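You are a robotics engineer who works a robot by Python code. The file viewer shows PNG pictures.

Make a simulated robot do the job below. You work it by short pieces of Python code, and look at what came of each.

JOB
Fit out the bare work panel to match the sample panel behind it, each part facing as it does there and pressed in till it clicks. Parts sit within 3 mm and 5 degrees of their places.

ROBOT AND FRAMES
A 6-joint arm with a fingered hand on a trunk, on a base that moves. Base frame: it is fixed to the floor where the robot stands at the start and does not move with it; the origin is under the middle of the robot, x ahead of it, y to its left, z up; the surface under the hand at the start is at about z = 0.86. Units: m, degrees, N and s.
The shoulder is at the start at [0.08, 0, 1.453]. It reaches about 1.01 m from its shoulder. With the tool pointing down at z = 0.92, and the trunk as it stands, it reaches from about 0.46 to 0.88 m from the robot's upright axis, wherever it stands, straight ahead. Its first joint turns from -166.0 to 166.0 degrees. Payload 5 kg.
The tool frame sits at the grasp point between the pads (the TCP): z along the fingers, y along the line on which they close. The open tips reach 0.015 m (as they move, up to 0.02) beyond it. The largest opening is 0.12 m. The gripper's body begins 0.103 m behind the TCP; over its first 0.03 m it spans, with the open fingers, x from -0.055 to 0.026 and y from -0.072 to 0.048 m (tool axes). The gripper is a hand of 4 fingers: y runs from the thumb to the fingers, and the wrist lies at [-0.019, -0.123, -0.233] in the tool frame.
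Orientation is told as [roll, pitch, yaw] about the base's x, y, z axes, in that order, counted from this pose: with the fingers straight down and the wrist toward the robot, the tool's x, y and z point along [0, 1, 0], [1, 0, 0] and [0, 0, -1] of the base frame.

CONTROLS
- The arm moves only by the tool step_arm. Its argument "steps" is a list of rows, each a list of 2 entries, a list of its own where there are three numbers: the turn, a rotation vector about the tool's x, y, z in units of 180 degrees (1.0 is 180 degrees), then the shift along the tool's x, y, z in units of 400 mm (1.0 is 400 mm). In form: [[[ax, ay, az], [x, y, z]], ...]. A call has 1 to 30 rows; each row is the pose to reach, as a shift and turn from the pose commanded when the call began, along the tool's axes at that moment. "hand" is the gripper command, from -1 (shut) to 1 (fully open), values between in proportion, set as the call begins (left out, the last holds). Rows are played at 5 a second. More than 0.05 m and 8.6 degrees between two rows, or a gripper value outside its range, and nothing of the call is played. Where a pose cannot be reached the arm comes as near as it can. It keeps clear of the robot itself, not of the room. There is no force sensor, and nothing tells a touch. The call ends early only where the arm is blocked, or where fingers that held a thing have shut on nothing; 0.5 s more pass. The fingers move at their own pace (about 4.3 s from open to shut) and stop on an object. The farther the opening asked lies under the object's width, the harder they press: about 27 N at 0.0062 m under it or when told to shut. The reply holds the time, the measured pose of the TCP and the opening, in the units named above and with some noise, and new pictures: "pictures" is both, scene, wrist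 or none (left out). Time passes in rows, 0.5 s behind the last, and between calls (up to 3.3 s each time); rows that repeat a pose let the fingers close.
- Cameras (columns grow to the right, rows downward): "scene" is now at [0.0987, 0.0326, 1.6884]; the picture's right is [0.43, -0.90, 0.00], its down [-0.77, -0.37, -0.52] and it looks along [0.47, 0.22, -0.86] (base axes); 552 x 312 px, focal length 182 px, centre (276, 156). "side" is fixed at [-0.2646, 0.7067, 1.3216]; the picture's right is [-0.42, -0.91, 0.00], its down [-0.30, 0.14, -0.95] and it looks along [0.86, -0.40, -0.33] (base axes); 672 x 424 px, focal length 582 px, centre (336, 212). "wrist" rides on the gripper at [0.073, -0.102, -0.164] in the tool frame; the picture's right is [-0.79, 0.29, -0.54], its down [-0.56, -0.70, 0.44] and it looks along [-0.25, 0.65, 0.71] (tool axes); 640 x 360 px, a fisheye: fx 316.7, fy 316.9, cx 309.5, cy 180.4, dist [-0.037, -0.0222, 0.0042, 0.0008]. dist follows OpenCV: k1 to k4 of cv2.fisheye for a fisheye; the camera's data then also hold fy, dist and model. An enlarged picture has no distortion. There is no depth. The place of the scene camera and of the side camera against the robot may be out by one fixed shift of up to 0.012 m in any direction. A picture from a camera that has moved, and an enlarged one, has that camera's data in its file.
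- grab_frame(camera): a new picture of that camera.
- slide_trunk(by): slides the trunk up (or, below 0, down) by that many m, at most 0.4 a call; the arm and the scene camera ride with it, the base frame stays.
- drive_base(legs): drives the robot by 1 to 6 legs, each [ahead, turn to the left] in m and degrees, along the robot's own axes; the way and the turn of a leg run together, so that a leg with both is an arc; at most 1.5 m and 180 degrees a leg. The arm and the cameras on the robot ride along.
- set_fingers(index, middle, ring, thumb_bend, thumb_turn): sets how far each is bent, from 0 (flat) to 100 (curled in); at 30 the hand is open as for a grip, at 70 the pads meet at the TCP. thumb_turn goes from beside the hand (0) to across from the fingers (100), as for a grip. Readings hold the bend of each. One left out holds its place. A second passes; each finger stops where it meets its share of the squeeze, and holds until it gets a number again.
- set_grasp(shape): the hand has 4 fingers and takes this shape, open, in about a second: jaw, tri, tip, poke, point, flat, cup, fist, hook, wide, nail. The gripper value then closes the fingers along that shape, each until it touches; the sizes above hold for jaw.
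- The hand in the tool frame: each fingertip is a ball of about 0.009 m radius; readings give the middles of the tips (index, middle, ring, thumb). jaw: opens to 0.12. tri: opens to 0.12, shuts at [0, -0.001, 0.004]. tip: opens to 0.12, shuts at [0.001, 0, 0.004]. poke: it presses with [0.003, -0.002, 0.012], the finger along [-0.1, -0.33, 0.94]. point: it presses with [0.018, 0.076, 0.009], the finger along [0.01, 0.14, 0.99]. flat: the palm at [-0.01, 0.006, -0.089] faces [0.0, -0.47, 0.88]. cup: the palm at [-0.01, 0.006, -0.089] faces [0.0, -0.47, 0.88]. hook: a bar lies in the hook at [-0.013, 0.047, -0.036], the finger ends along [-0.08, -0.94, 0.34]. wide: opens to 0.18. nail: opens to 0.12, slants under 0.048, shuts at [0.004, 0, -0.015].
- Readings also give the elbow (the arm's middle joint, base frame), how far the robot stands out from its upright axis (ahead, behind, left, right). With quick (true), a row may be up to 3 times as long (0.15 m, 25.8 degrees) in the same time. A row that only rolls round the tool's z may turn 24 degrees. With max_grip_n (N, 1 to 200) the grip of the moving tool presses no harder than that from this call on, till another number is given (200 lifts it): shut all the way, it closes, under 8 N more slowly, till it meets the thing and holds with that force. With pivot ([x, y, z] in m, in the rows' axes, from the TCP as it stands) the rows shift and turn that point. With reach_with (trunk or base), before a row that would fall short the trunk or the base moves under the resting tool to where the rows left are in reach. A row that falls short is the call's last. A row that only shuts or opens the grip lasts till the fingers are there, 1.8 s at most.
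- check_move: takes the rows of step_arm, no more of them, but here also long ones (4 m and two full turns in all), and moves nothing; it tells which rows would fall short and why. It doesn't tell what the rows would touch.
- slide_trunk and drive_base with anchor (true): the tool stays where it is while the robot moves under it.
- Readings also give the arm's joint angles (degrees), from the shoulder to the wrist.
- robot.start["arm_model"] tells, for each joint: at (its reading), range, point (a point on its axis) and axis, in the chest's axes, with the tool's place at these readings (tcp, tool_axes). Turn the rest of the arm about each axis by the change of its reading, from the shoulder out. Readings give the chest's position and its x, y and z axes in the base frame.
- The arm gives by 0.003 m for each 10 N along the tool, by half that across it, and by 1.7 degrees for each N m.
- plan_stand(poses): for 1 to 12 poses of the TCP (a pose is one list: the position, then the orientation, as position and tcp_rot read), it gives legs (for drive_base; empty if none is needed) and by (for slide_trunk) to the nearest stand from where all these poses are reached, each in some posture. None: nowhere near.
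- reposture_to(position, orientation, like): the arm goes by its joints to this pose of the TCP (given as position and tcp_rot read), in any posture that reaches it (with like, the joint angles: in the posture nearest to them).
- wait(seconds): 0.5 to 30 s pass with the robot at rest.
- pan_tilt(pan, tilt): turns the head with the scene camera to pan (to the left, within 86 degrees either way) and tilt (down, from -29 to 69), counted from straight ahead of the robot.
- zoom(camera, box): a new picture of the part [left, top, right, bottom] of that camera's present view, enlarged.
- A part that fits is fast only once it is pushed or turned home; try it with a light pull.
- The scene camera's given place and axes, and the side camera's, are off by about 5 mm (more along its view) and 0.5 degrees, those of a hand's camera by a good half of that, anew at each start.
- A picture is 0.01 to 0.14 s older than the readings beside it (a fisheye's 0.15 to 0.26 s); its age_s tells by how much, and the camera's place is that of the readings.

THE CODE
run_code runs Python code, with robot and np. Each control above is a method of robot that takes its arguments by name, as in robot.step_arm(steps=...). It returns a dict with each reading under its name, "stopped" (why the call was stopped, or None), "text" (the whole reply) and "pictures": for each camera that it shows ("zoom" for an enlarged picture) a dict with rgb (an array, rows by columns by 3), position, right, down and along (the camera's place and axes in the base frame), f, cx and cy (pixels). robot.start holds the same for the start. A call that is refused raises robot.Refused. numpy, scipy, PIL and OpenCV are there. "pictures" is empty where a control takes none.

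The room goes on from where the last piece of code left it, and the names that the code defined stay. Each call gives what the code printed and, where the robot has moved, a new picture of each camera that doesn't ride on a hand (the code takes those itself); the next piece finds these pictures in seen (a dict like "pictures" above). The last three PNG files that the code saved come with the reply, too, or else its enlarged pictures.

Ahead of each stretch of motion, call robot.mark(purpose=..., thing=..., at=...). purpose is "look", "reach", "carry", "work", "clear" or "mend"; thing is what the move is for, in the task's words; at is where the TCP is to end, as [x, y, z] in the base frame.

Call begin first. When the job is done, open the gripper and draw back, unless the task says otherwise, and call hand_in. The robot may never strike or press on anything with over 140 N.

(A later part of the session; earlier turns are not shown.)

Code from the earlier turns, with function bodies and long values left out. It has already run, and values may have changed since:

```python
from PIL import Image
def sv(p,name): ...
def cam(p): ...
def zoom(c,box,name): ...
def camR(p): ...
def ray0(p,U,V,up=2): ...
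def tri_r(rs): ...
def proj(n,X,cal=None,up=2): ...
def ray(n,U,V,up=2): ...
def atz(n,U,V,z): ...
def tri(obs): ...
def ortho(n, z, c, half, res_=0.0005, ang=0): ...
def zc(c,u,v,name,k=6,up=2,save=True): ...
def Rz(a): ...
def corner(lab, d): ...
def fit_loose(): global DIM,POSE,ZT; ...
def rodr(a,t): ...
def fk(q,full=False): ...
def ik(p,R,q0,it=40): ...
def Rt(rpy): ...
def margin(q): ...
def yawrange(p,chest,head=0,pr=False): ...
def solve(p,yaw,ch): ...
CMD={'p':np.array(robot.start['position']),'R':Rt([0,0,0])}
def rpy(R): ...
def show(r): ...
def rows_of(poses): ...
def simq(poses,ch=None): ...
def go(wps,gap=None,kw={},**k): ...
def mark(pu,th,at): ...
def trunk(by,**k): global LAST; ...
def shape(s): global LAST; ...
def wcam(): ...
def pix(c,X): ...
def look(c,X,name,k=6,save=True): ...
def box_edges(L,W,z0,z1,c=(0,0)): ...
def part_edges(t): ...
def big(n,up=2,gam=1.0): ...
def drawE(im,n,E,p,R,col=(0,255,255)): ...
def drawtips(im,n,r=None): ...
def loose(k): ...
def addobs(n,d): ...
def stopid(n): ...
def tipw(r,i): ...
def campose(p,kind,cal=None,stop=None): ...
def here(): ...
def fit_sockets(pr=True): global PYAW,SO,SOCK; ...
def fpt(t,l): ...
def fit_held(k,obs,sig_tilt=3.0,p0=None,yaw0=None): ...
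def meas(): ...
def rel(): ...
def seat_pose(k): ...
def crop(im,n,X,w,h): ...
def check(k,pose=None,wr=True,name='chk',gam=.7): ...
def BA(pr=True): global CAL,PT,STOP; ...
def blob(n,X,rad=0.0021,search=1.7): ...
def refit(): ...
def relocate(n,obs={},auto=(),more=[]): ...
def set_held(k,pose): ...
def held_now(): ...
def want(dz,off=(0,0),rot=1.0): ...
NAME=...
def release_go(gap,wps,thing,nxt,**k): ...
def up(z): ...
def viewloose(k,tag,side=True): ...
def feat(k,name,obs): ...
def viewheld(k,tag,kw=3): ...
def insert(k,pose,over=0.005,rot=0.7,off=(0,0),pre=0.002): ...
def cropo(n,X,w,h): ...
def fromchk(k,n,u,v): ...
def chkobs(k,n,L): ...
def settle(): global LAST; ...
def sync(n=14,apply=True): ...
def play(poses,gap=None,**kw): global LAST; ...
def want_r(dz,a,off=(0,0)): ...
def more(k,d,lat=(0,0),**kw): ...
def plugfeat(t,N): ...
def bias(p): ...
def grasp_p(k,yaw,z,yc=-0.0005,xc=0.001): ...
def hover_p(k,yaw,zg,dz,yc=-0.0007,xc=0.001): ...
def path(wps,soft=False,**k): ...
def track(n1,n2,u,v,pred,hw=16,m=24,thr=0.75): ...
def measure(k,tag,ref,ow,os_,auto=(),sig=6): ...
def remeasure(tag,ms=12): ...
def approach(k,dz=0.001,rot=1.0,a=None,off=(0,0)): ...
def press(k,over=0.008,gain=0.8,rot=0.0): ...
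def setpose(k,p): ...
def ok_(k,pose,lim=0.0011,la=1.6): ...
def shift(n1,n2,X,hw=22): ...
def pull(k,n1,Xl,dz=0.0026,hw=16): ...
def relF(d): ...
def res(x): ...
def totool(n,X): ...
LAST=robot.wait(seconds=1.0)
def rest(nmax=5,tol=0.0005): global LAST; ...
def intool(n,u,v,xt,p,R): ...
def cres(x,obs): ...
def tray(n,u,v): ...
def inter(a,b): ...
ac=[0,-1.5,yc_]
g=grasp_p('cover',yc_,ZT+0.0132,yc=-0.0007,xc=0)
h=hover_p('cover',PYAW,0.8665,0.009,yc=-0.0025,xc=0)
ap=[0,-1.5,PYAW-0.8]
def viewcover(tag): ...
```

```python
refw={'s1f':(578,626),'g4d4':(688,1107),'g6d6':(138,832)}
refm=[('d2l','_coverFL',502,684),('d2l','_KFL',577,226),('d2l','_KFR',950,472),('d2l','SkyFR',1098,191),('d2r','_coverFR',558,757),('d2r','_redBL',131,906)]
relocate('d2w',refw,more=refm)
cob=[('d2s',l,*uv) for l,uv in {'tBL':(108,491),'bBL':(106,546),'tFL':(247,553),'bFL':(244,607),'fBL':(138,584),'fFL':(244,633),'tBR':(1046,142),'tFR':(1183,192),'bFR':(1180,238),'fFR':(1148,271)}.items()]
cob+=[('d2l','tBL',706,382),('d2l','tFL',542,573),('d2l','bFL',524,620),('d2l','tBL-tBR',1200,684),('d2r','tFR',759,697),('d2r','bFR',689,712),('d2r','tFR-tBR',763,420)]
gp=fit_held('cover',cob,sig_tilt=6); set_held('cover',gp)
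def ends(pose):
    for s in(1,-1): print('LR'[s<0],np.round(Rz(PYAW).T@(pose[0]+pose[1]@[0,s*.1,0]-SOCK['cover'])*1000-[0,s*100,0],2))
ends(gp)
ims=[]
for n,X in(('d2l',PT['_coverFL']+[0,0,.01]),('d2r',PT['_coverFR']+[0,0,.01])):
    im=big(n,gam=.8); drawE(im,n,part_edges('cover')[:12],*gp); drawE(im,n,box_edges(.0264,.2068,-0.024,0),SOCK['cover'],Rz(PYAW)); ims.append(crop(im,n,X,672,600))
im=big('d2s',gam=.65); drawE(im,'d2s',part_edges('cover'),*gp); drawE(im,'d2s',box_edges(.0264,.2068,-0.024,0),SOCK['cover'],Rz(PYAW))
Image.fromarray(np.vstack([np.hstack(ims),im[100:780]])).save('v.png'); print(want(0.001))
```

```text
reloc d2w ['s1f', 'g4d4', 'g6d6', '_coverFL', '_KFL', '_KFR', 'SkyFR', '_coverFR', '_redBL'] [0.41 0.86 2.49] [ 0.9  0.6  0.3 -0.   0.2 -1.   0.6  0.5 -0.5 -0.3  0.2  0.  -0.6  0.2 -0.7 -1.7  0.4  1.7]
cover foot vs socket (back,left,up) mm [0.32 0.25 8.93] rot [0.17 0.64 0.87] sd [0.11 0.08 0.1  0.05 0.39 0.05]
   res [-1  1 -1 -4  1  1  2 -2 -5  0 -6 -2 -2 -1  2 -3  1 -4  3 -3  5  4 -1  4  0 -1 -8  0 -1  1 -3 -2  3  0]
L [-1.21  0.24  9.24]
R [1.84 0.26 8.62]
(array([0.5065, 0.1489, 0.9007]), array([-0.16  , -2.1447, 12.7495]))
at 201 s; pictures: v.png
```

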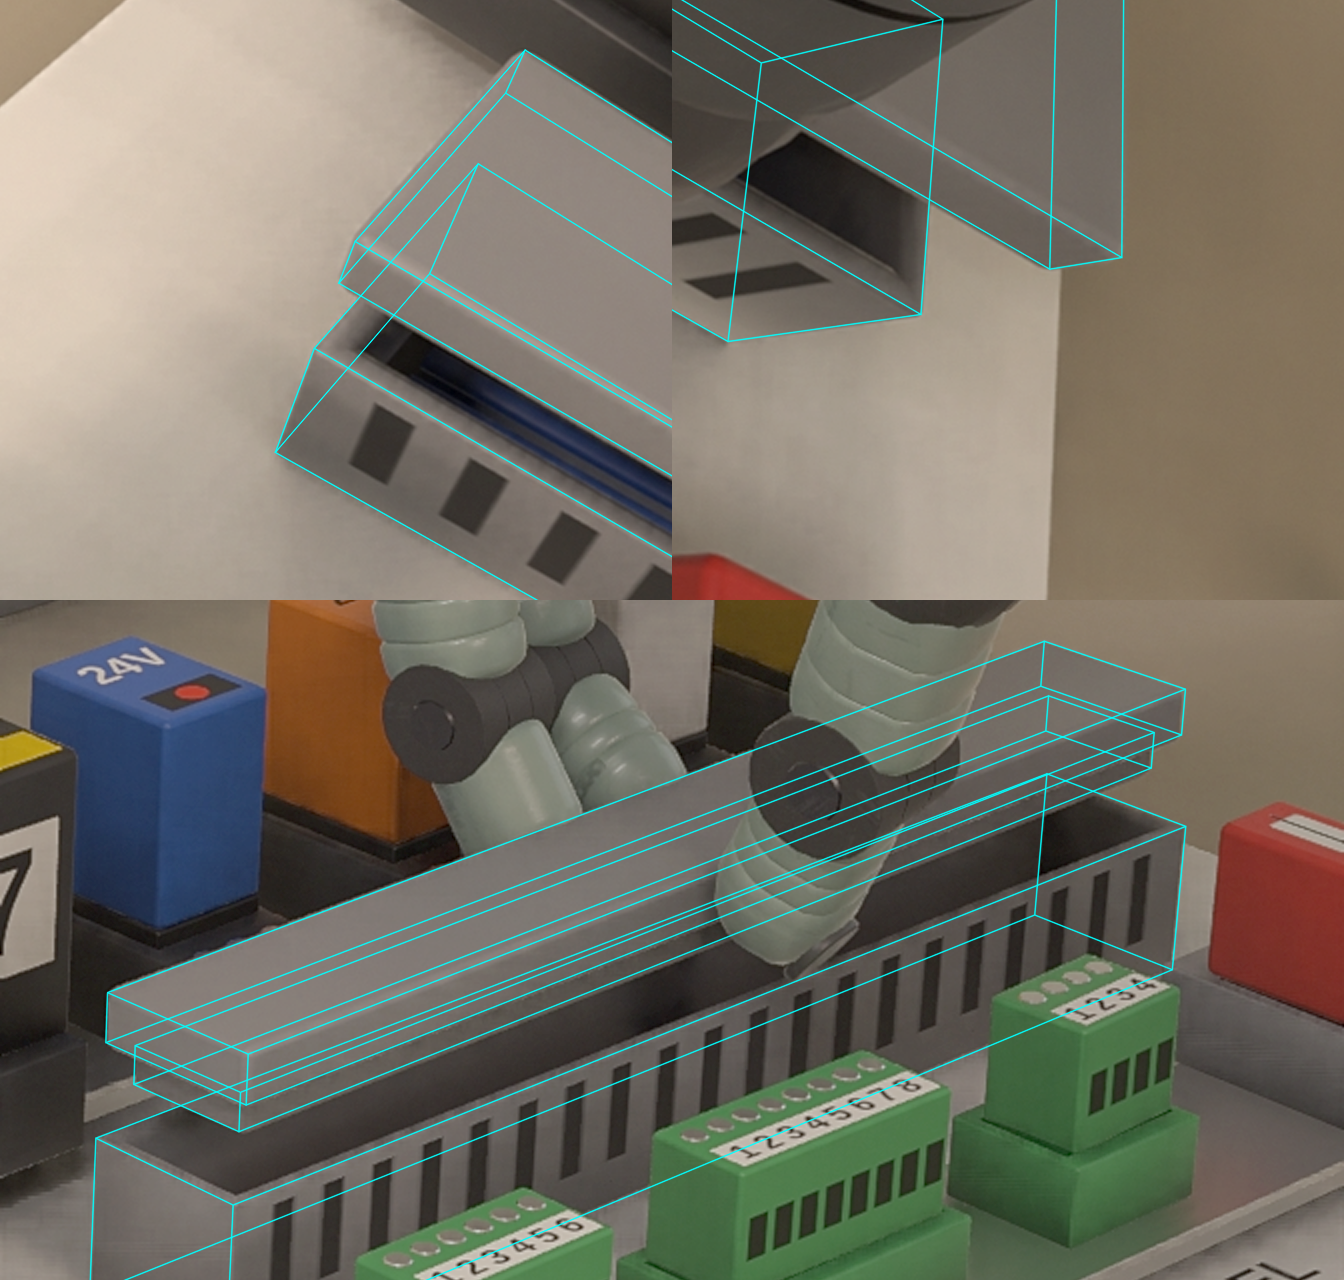

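```python
gp0=gp
approach('cover',rot=1.0)
def remeasure_cover(tag,t0='d2'):
    X=SOCK['cover']+[0,0,.008]
    look('wrist',X,tag+'w',k=1.8,save=False); look('side',X,tag+'s',save=False)
    look('wrist',X+Rz(PYAW)@[0,0.09,0],tag+'l',k=4,save=False); look('wrist',X-Rz(PYAW)@[0.005,0.095,0],tag+'r',k=6,save=False)
    mo=[]
    for n,a,u,v in [('d2w',k,*uv) for k,uv in refw.items()]+refm:
        n2=tag+n[-1]; q=track(n,n2,u,v,proj(n2,PT[a])[0]-proj(n,PT[a])[0],hw=16,m=30)
        if q: mo.append((n2,a,*q))
    relocate(tag+'w',{},more=mo); p0,R0_=gp0; p1,R1=held_now(); ob=[]
    for n,l,u,v in cob:
        if '-' in l: continue
        n2=tag+n[-1]; f=fpt('cover',l); q=track(n,n2,u,v,proj(n2,p1+R1@f)[0]-proj(n,p0+R0_@f)[0],hw=12,m=18,thr=0.85)
        if q: ob.append((n2,l,*q))
    print([o[0][-1]+':'+o[1] for o in ob])
    pose=fit_held('cover',ob,sig_tilt=2); ends(pose); showcover(tag,pose); return pose
def showcover(tag,pose=None):
    ims=[]
    for n,X in((tag+'l',PT['_coverFL']+[0,0,.01]),(tag+'r',PT['_coverFR']+[0,0,.01])):
        im=big(n,gam=.8)
        if pose: drawE(im,n,part_edges('cover')[:12],*pose)
        ims.append(crop(im,n,X,672,600))
    im=big(tag+'s',gam=.65)
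    if pose: drawE(im,tag+'s',part_edges('cover')[:12],*pose)
    Image.fromarray(np.vstack([np.hstack(ims),im[120:800]])).save('v.png' if pose else 'raw.png')
gp=remeasure_cover('d3'); showcover('d3')
```

```text
to (array([0.5065, 0.1489, 0.9007]), array([-0.16  , -2.1447, 12.7495]))
t 202.0 pos [0.5048, 0.1488, 0.9033] rot [-0.3, -2.4, 12.9] err [-1.7 -0.1  2.6] gap 0.0202 stop None chest 1.5081
   tips [[0.0115, 0.0172, 0.0048], [-0.0121, 0.0174, 0.0037], [-0.0328, -0.0045, -0.0786], [-0.0003, -0.0224, 0.0028]] q [-18.7, -8.7, 0.0, 110.2, -4.4, -62.4, 6.3]
t 202.5 pos [0.5049, 0.1489, 0.9032] rot [-0.5, -2.6, 12.9] err [-1.6 -0.   2.5] gap 0.0202 stop None chest 1.508
   tips [[0.0115, 0.0172, 0.0048], [-0.0121, 0.0174, 0.0037], [-0.0328, -0.0045, -0.0786], [-0.0003, -0.0224, 0.0028]] q [-18.7, -8.8, 0.0, 110.2, -4.5, -62.2, 6.3]
reloc d3w ['s1f', 'g4d4', 'g6d6', '_coverFL', '_KFL', '_KFR', 'SkyFR', '_coverFR', '_redBL'] [-1.45  0.58  1.49] [ 0.9  0.7  0.4  0.   0.5 -0.5  0.4  0.6 -1.  -0.3  2.1 -2.3 -1.5  0.6 -0.6 -1.7  0.3  1.6]
['s:tBL', 's:tFL', 's:bFL', 's:fFL', 's:tBR', 's:tFR', 's:bFR', 'l:tBL', 'l:tFL', 'l:bFL']
cover foot vs socket (back,left,up) mm [-0.49  0.08  2.5 ] rot [-0.11 -0.71 -0.62] sd [0.15 0.1  0.12 0.06 0.47 0.07]
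   res [-2  0  0  1  0 -2 -7 -2 -2  1  2  0  0 -1  4  3 -2  5  0 -1]
L [0.59 0.07 2.32]
R [-1.58  0.09  2.68]
at 203 s; pictures: scene, side, v.png, raw.png
```

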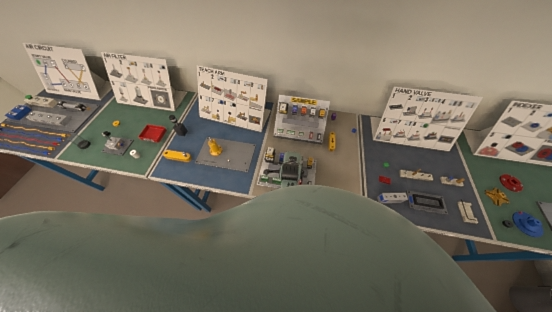

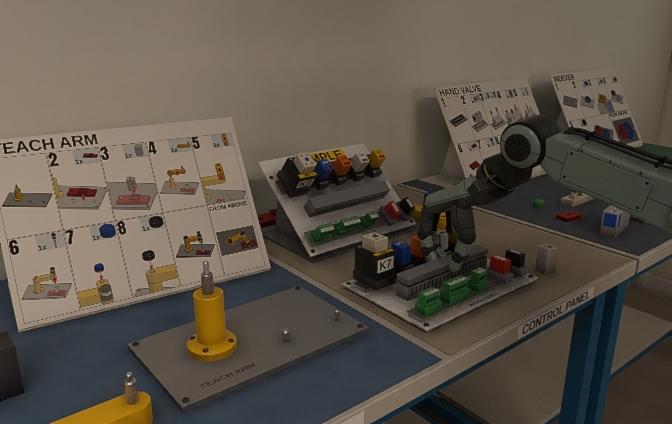

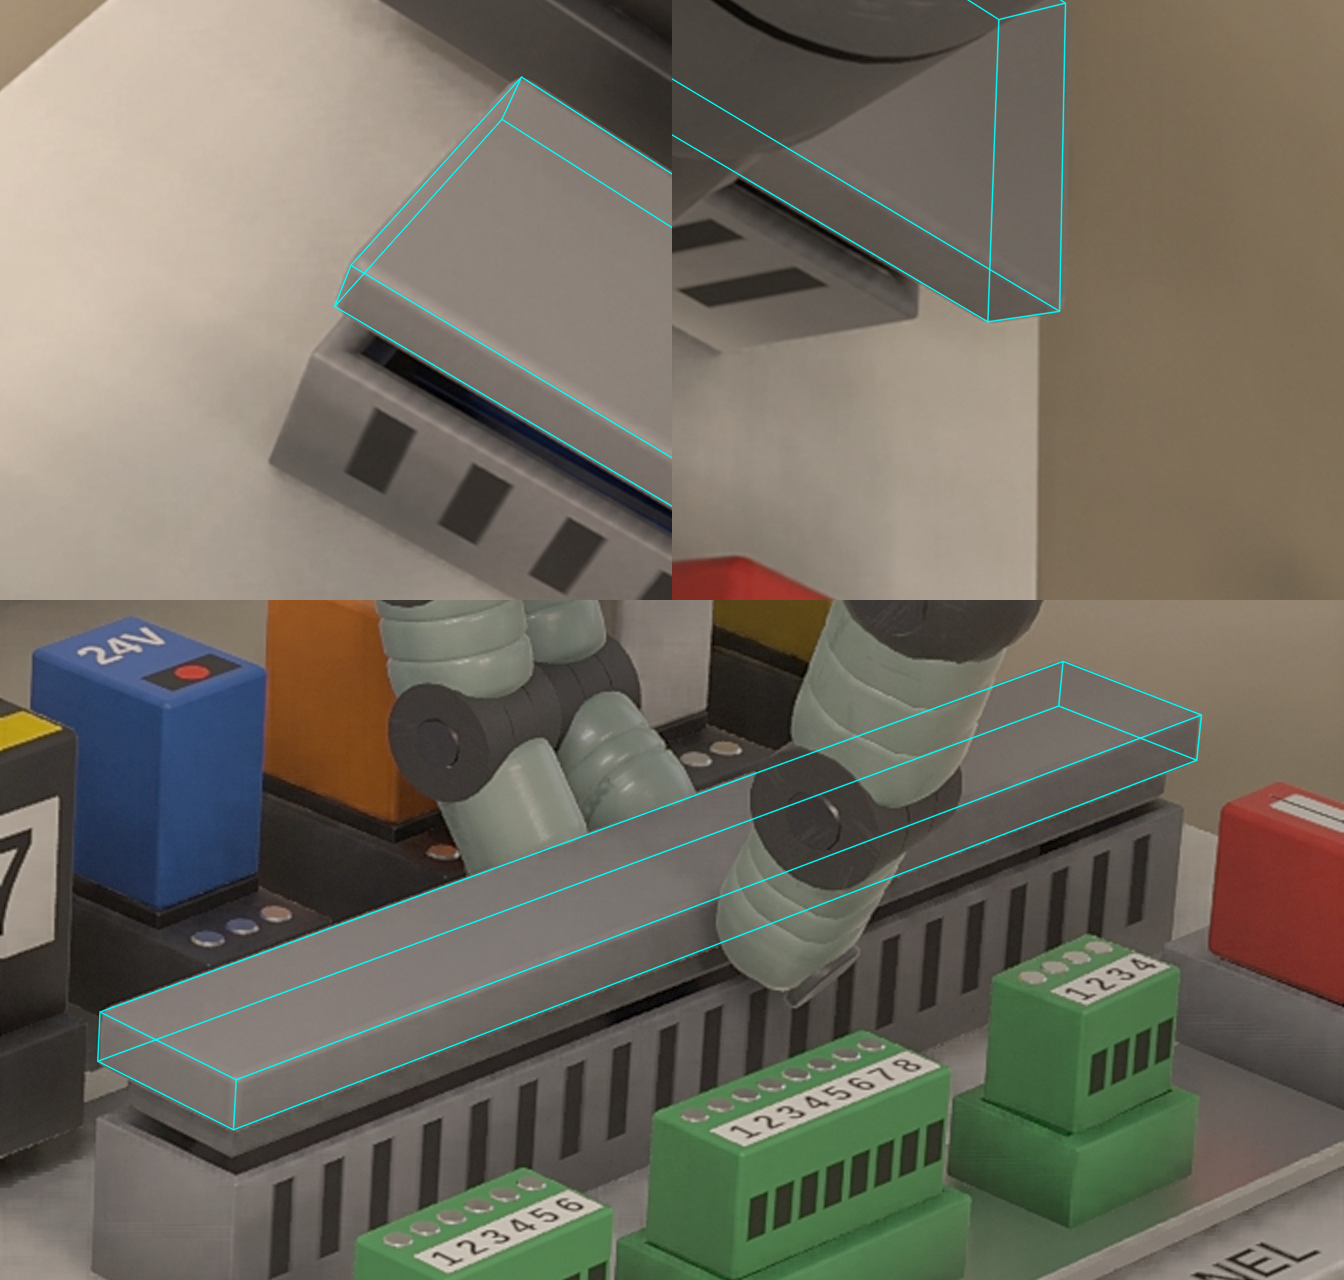

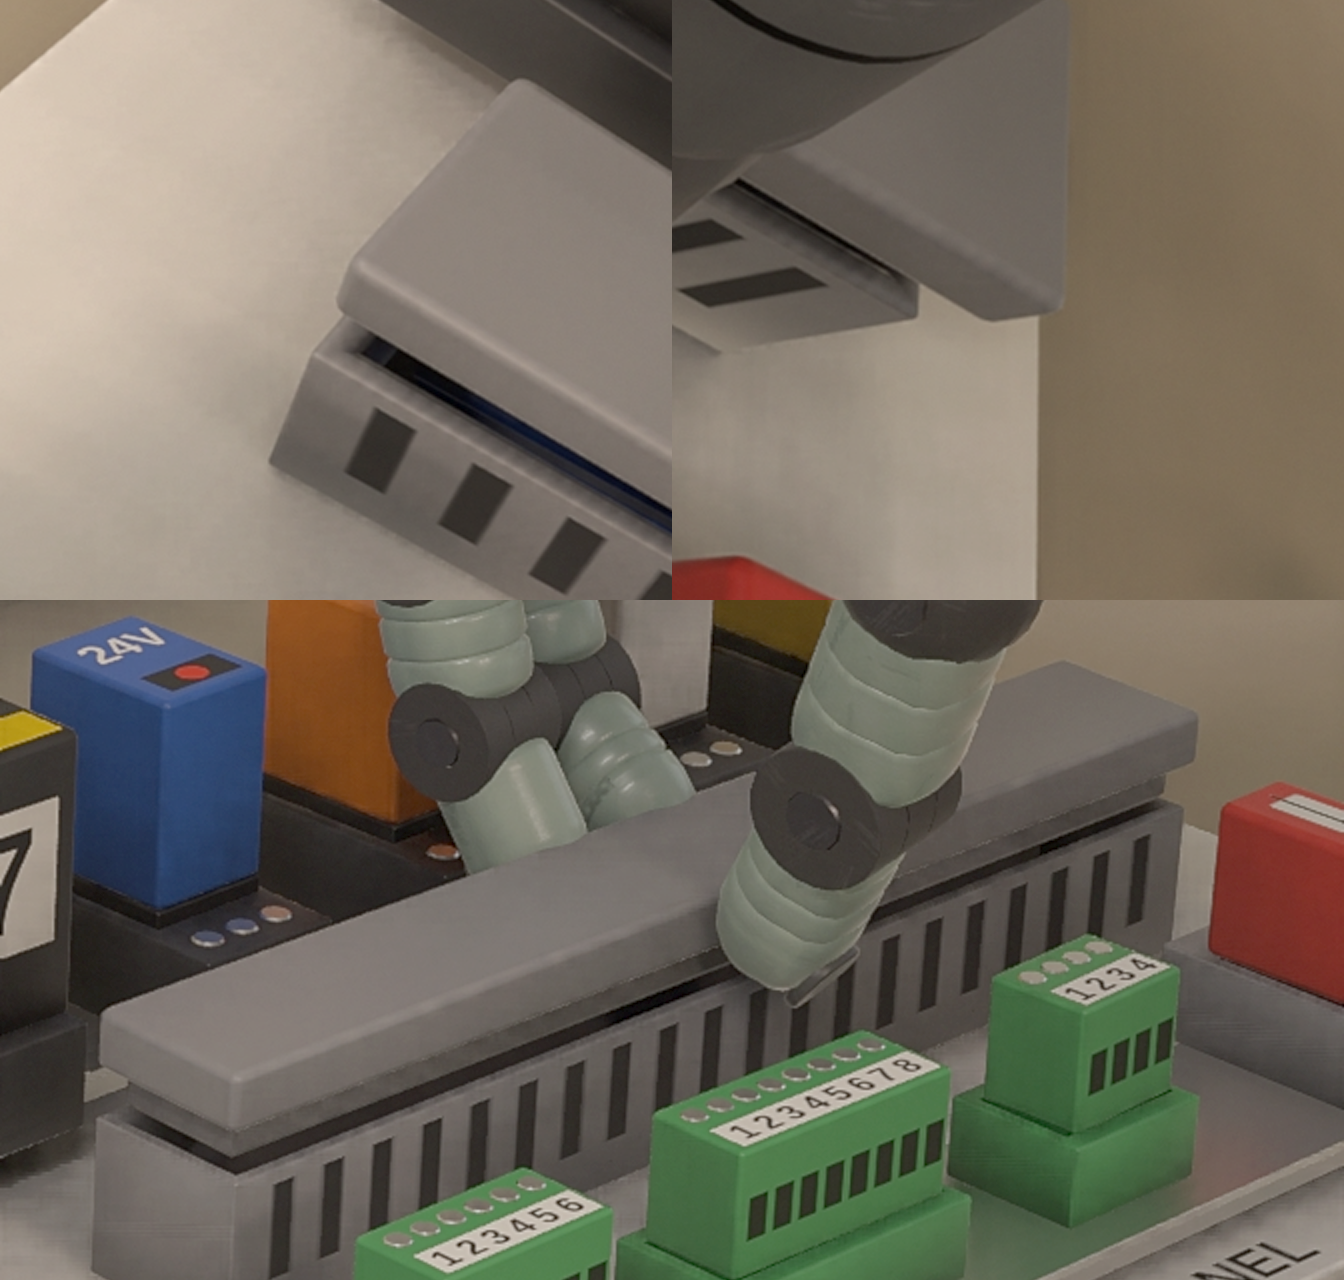

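```python
print(LAST['chest axes'], LAST['bend'])
def plane(n,u,v,xt):
    o,d=tray(n,u,v); return np.round(o+d*(xt-o[0])/d[0],4)
print('idx PIP',inter(tray('d1w',740,252),tray('d1s',645,287)),inter(tray('d2s',386,20),tray('d1s',645,287)))
print('idx DIP',inter(tray('d1w',628,390),tray('d1s',656,436)),inter(tray('d2s',432,224),tray('d1s',656,436)))
for xt in(-0.001,-0.003,-0.005): print('mid PIP',plane('d1s',463,265,xt),'mid DIP',plane('d1s',514,422,xt))
X=SOCK['orange']+Rz(PYAW)@[-0.0135,0,0.035]
look('side',X,'e0s',save=False); Image.fromarray(big('e0s',gam=.65)).save('e0s.png')
```

```text
[[1.0, 0.0, 0.0005], [0.0, 1.0, 0.0002], [-0.0005, -0.0002, 1.0]] [65.0, 65.0, 100.0, 61.0, 100.0]
idx PIP (array([ 0.0238,  0.0351, -0.0413]), np.float64(0.0004993723085570518)) (array([ 0.0251,  0.036 , -0.0418]), np.float64(0.0003312496950644878))
idx DIP (array([ 0.0216,  0.0256, -0.0125]), np.float64(0.00025447494998555797)) (array([ 0.0226,  0.0264, -0.0128]), np.float64(2.1264115344733983e-05))
mid PIP [-0.001   0.0511 -0.0389] mid DIP [-0.001   0.0352 -0.0084]
mid PIP [-0.003   0.0491 -0.0379] mid DIP [-0.003   0.0332 -0.0074]
mid PIP [-0.005   0.0472 -0.037 ] mid DIP [-0.005   0.0312 -0.0064]
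at 203 s; pictures: e0s.png
```

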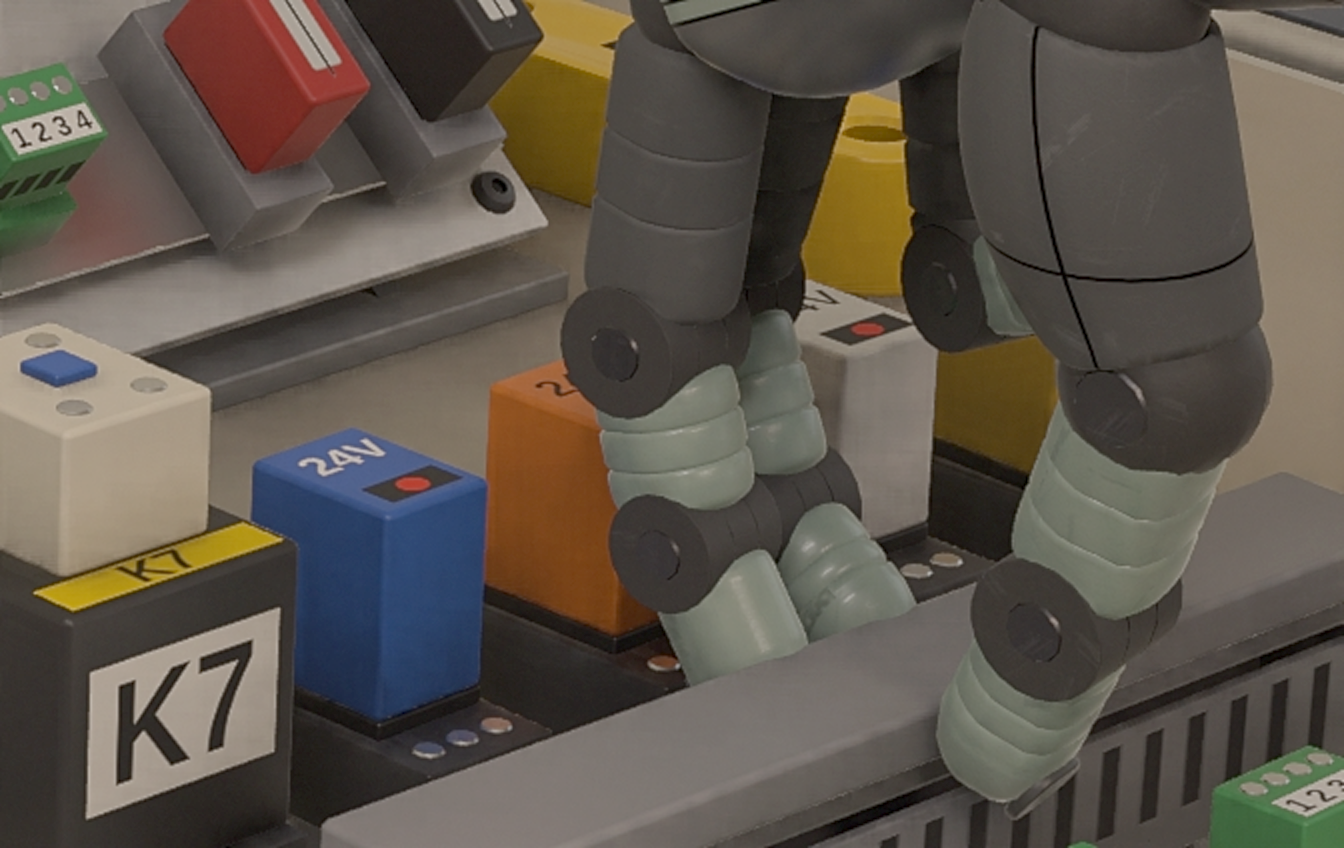

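```python
a1_=[-0.16,-6.3,12.85]
w=want_r(0.0015,a1_,(0,0)); print(w)
mark('mend',NAME['cover'],w[0])
go([(w[0],a1_)],w=3,soft=True); settle(); print(LAST['chest axes'])
gp=remeasure_cover('d4'); showcover('d4')
```

```text
(array([0.5056, 0.1487, 0.9013]), array([-0.16, -6.3 , 12.85]))
t 203.5 pos [0.5053, 0.1482, 0.9028] rot [-0.2, -6.1, 12.7] err [-0.3 -0.5  1.5] gap 0.0202 stop None chest 1.5086
   tips [[0.0115, 0.0172, 0.0048], [-0.0116, 0.0176, 0.0042], [-0.0328, -0.0045, -0.0786], [0.0008, -0.0223, 0.0035]] q [-18.8, -11.0, 0.0, 110.6, -5.1, -56.7, 7.1]
t 204.0 pos [0.5051, 0.1482, 0.9028] rot [-0.2, -6.1, 12.8] err [-0.5 -0.5  1.5] gap 0.0202 stop None chest 1.5086
   tips [[0.0115, 0.0172, 0.0048], [-0.0116, 0.0176, 0.0042], [-0.0328, -0.0045, -0.0786], [0.0008, -0.0223, 0.0035]] q [-18.8, -11.0, 0.0, 110.6, -5.1, -56.8, 7.1]
[[1.0, 0.0, 0.0], [0.0, 1.0, 0.0], [0.0, 0.0, 1.0]]
reloc d4w ['s1f', 'g4d4', 'g6d6', '_coverFL', '_KFL', '_KFR', 'SkyFR', '_coverFR', '_redBL'] [ 1.06 -0.47  0.84] [ 0.9  0.8  0.1  0.7  0.2 -0.9  0.6  0.6 -0.4 -0.5  0.9 -0.7 -1.   0.3  0.  -2.   0.1  1.1]
['s:tBL', 's:tFL', 's:bFL', 's:tBR', 's:tFR', 's:bFR', 'l:tBL', 'l:tFL', 'l:bFL']
cover foot vs socket (back,left,up) mm [0.21 0.07 1.49] rot [ 0.07 -3.65 -0.56] sd [0.16 0.09 0.13 0.06 0.45 0.08]
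   res [-2  0  0  0 -1 -4 -7  0  2  0  0  0  3  3 -3  2  0 -1]
L [1.18 0.06 1.64]
R [-0.75  0.07  1.33]
at 204 s; pictures: scene, side, v.png, raw.png
```

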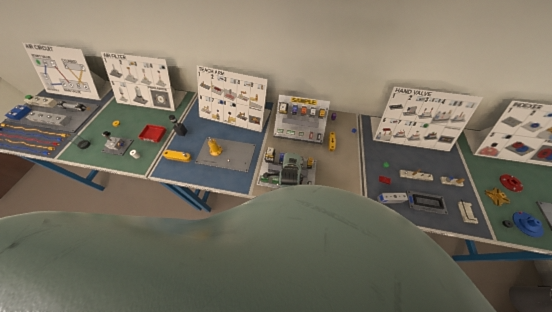

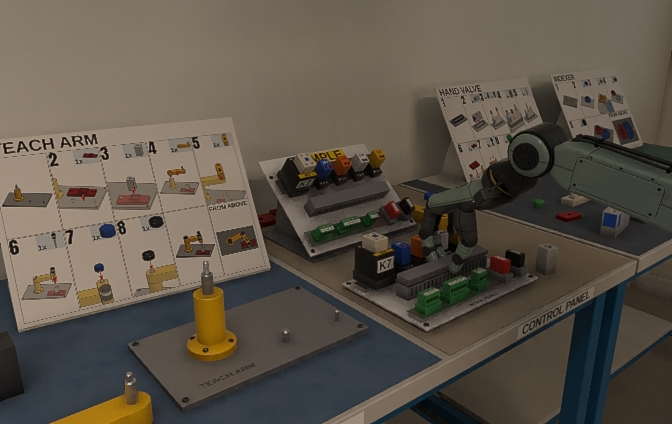

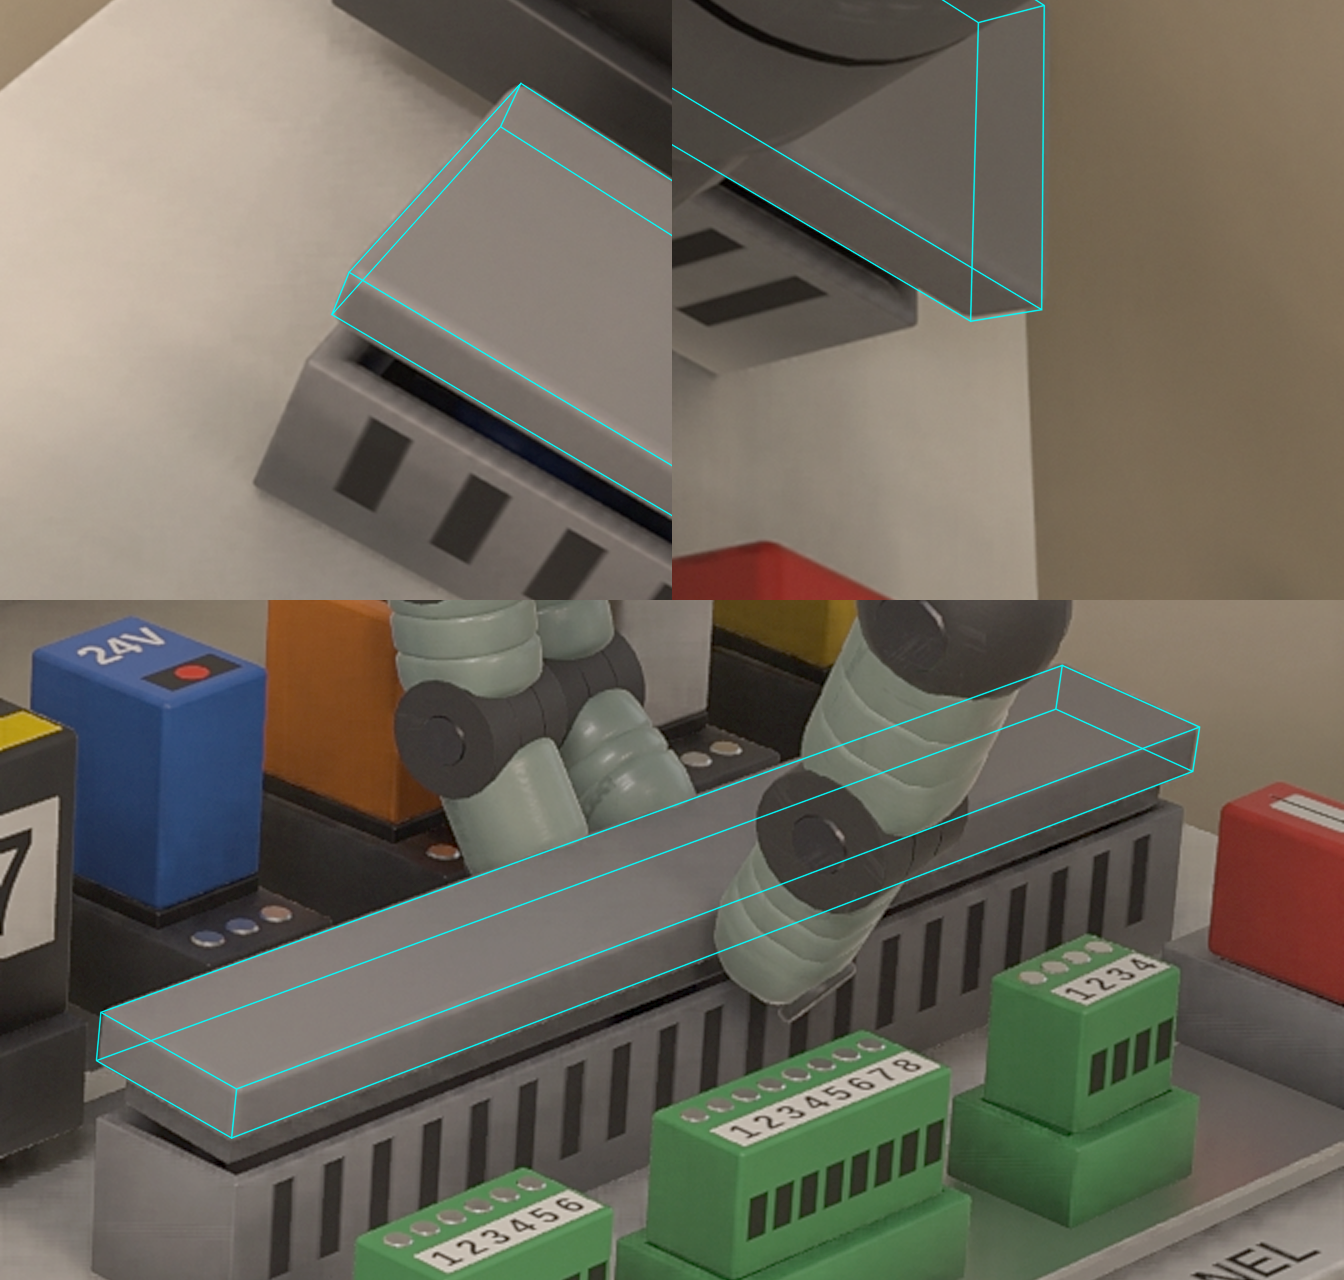

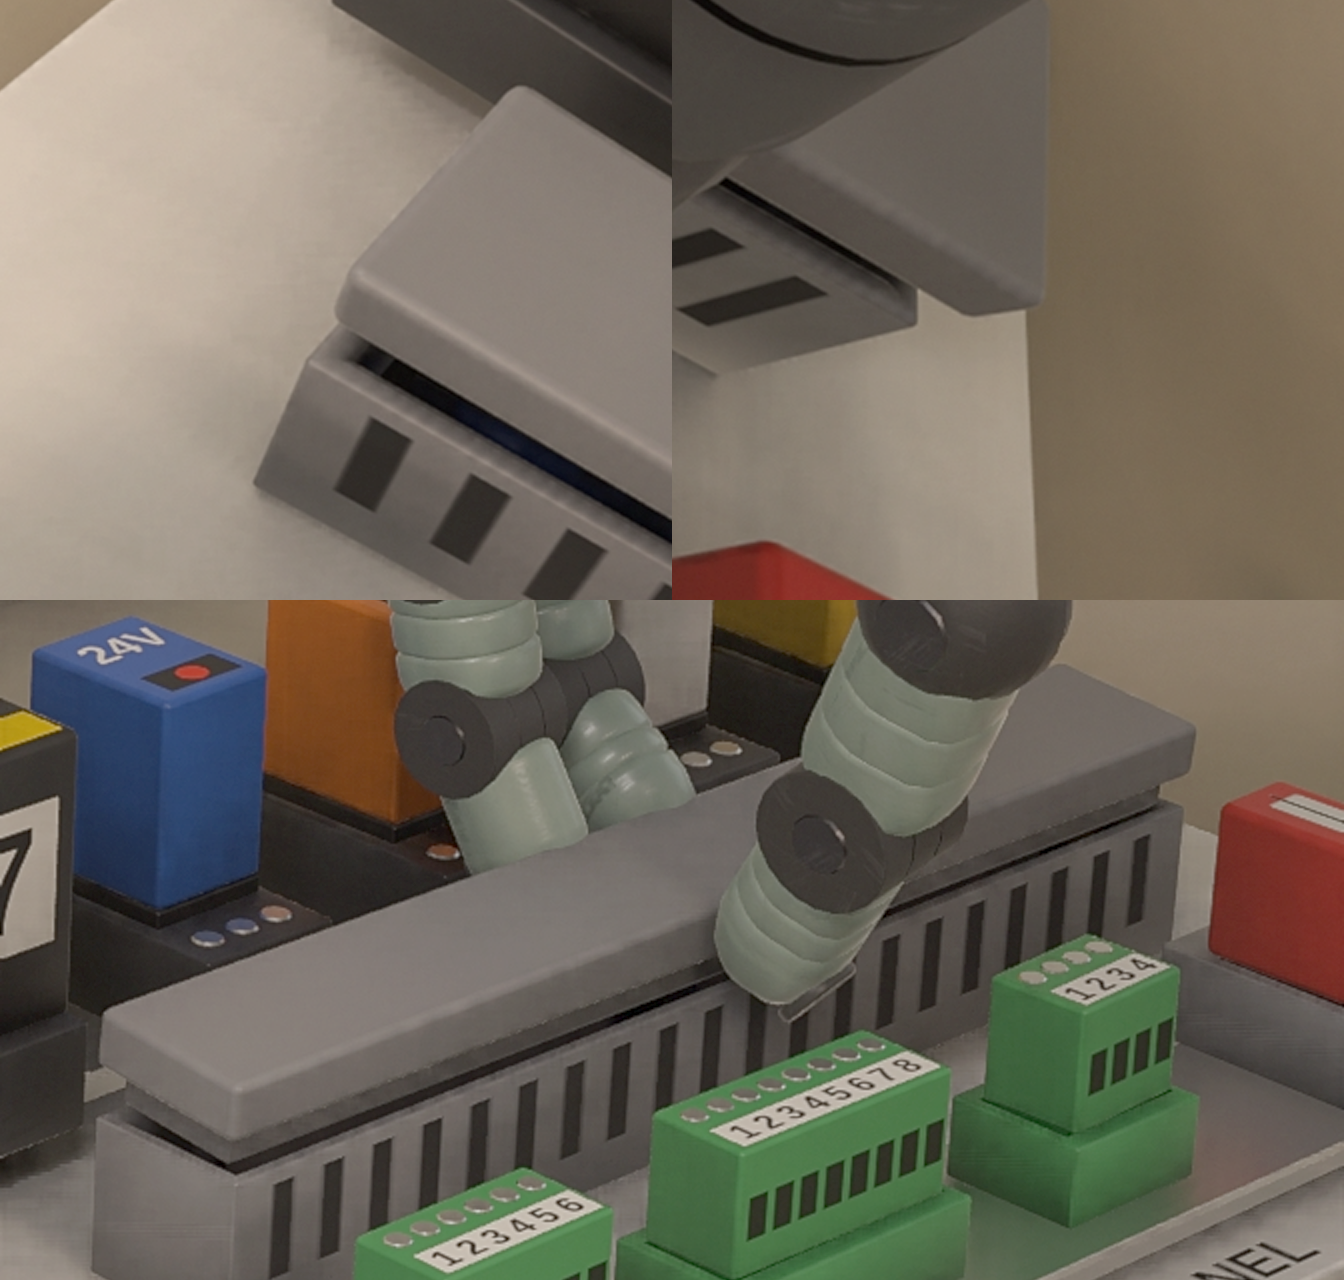

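```python
set_held('cover',gp)
a2_=[-0.2,-6.7,13.35]
wa=want_r(0.0008,a2_,(0.0001,0)); wb=want_r(-0.0022,a2_,(0.0001,0)); R_=Rt(a2_)
mark('carry',NAME['cover'],wb[0])
play([(wa[0],R_),((wa[0]+wb[0])/2,R_),(wb[0],R_)]); settle(); print(LAST['chest axes'])
gp=remeasure_cover('d5'); showcover('d5'); print(LAST['bend'])
```

```text
t 204.9 pos [0.5056, 0.1477, 0.9] rot [-0.1, -6.4, 13.3] err [ 0.2 -0.9  2.4] gap 0.0202 stop None chest 1.5086
   tips [[0.0115, 0.0172, 0.0048], [-0.0116, 0.0176, 0.0042], [-0.0328, -0.0045, -0.0786], [0.0008, -0.0223, 0.0035]] q [-18.6, -11.3, 0.0, 110.2, -4.4, -55.7, 6.3]
t 205.4 pos [0.5056, 0.1477, 0.8999] rot [-0.1, -6.4, 13.3] err [ 0.2 -0.9  2.3] gap 0.0202 stop None chest 1.5086
   tips [[0.0115, 0.0172, 0.0048], [-0.0116, 0.0176, 0.0042], [-0.0328, -0.0045, -0.0786], [0.0008, -0.0223, 0.0035]] q [-18.6, -11.3, 0.0, 110.2, -4.5, -55.7, 6.3]
[[1.0, 0.0, 0.0], [0.0, 1.0, 0.0], [0.0, 0.0, 1.0]]
reloc d5w ['s1f', 'g4d4', 'g6d6', '_coverFL', '_KFL', '_KFR', 'SkyFR', '_coverFR', '_redBL'] [-0.36  0.39  1.7 ] [  0.3   1.1   0.1   0.4   0.2  -0.8   0.6   0.5  -0.7  -0.4   8.  -10.1  -1.5   0.9  -0.1  -2.    0.2   1.3]
['s:tBL', 's:tFL', 's:bFL', 's:tFR', 's:bFR', 'l:tBL', 'l:tFL']
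cover foot vs socket (back,left,up) mm [-0.29  0.45 -1.19] rot [ 0.44 -2.87  0.11] sd [0.2  0.15 0.17 0.08 0.56 0.07]
   res [-3  0  0 -1 -1 -5  0  0 -1  0  2  2 -4  1]
L [-0.5   0.45 -0.43]
R [-0.07  0.46 -1.95]
[65.0, 64.0, 100.0, 61.0, 100.0]
at 205 s; pictures: scene, side, v.png, raw.png
```

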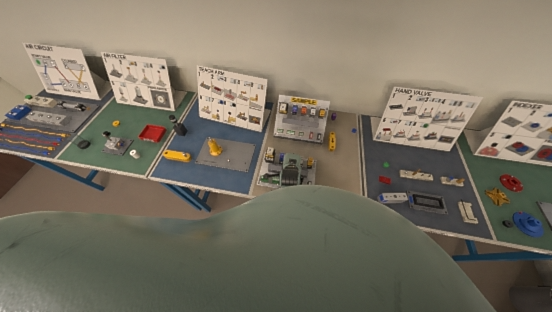

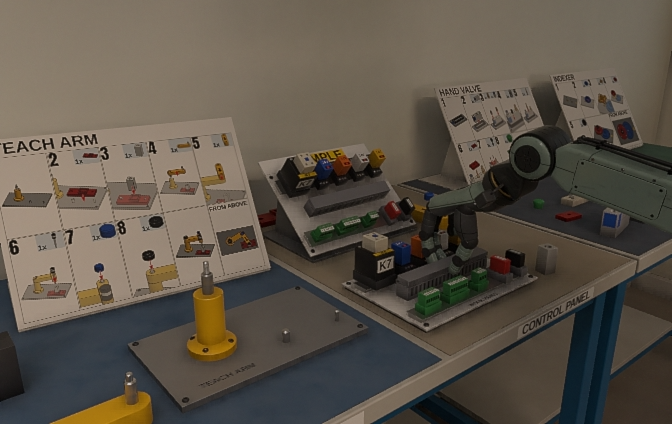

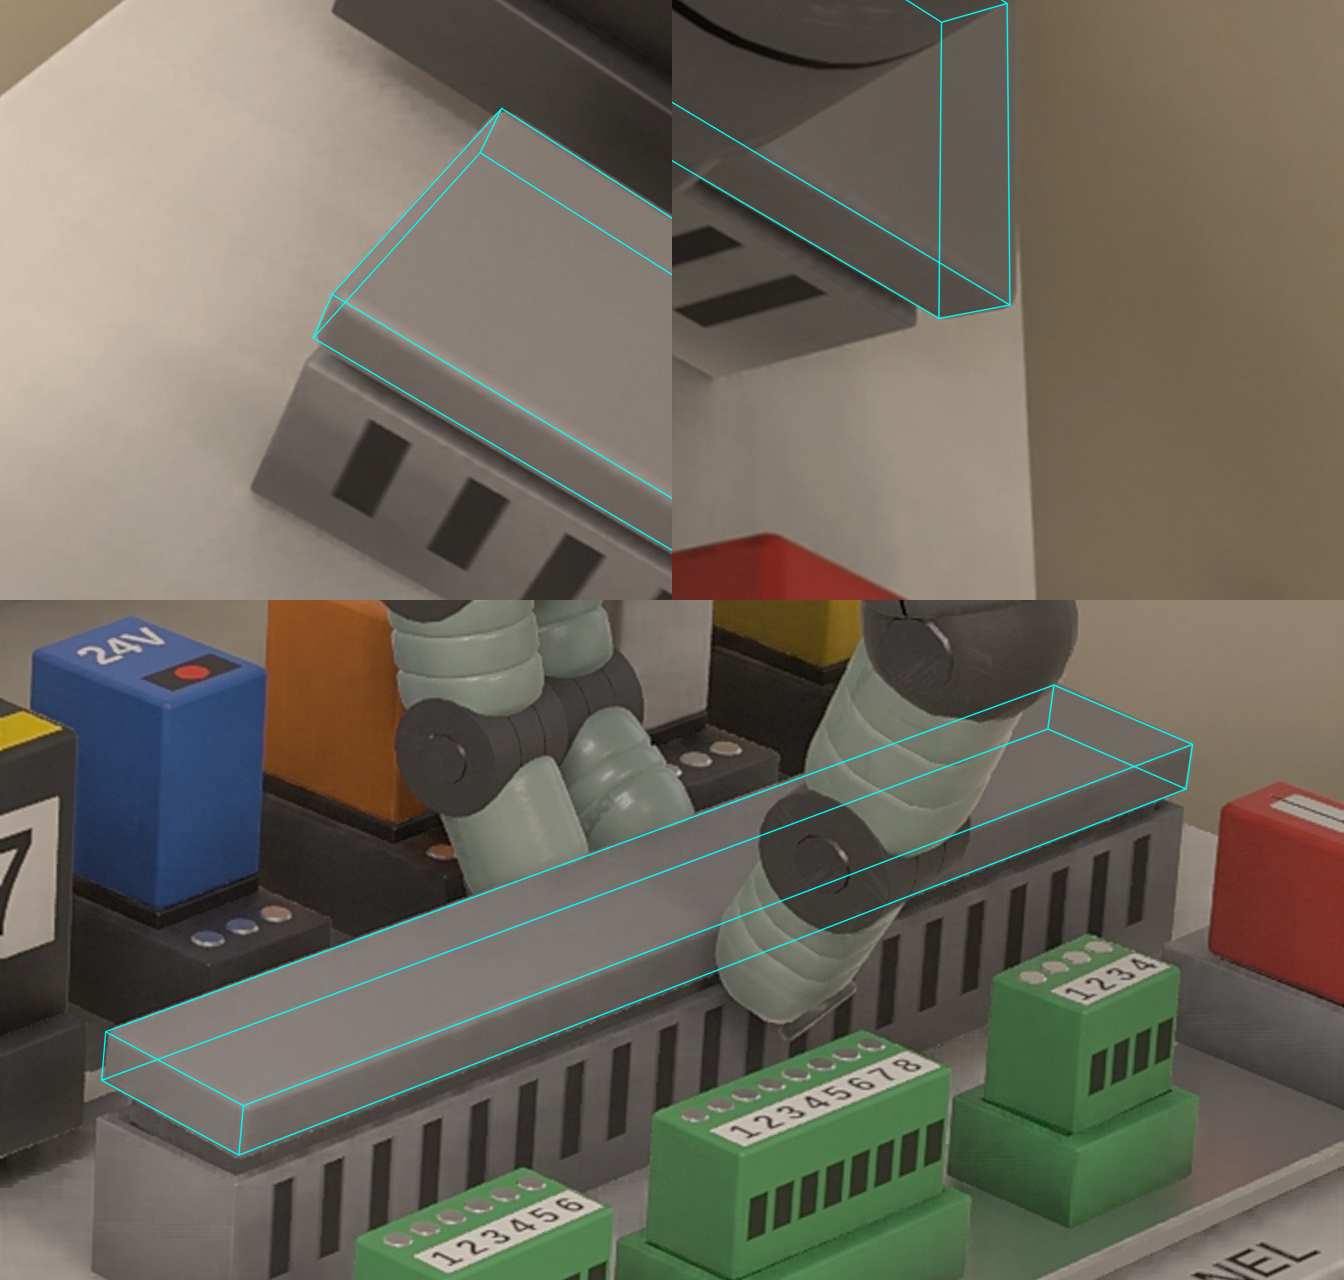

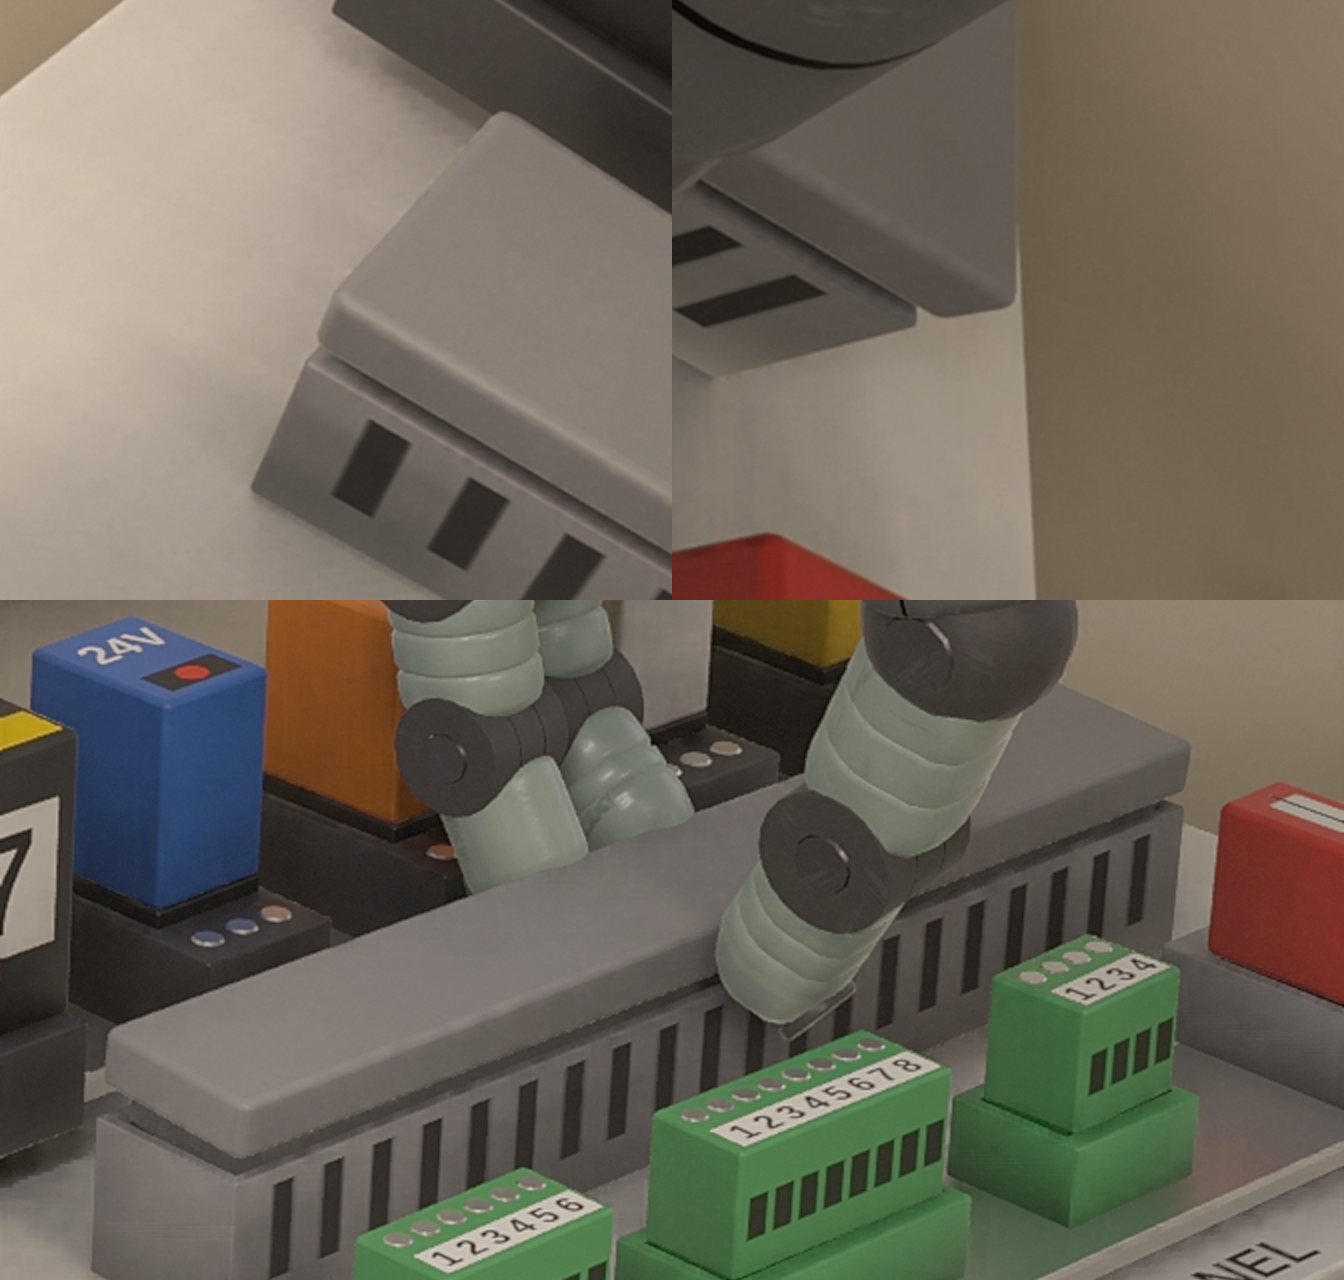

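```python
t=CMD['p']+Rz(PYAW)@[0.0001,-0.0004,-0.0015]
mark('carry',NAME['cover'],t); play([(t,CMD['R'])]); print(LAST['chest axes'])
mark('mend',NAME['cover'],t)
LAST=robot.set_fingers(index=61,middle=62,thumb_bend=57); show(LAST); print(LAST['chest axes'],LAST['bend'])
def shots(tag):
    X=SOCK['cover']+[0,0,.008]
    look('wrist',X,tag+'w',k=1.8,save=False); look('side',X,tag+'s',save=False)
    look('wrist',X+Rz(PYAW)@[0,0.09,0],tag+'l',k=4,save=False); look('wrist',X-Rz(PYAW)@[0.005,0.095,0],tag+'r',k=6,save=False); showcover(tag)
shots('d6')
look('wrist',CMD['p'],'d6f',k=4,save=False); Image.fromarray(big('d6f',gam=.8)).save('d6f.png')
```

```text
t 206.0 pos [0.5052, 0.1492, 0.8978] rot [-0.1, -6.4, 13.4] err [-0.4  1.   1.7] gap 0.0202 stop None chest 1.5086
   tips [[0.0115, 0.0172, 0.0048], [-0.0116, 0.0176, 0.0042], [-0.0328, -0.0045, -0.0786], [0.0008, -0.0223, 0.0035]] q [-18.6, -11.3, 0.0, 110.0, -4.5, -55.4, 6.2]
[[1.0, 0.0, 0.0], [0.0, 1.0, 0.0], [0.0, 0.0, 1.0]]
t 207.2 pos [0.5057, 0.1492, 0.8974] rot [-0.1, -6.7, 13.3] err [0.1 1.  1.3] gap 0.0333 stop None chest 1.5086
   tips [[0.0108, 0.0217, 0.0059], [-0.0119, 0.0192, 0.0056], [-0.0328, -0.0045, -0.0786], [-0.0008, -0.0249, 0.0033]] q [-18.6, -11.3, 0.0, 109.9, -4.5, -55.1, 6.3]
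[[1.0, 0.0001, -0.0001], [-0.0001, 1.0, 0.0], [0.0001, 0.0, 1.0]] [61.0, 63.0, 100.0, 60.0, 100.0]
at 207 s; pictures: scene, side, raw.png, d6f.png
```

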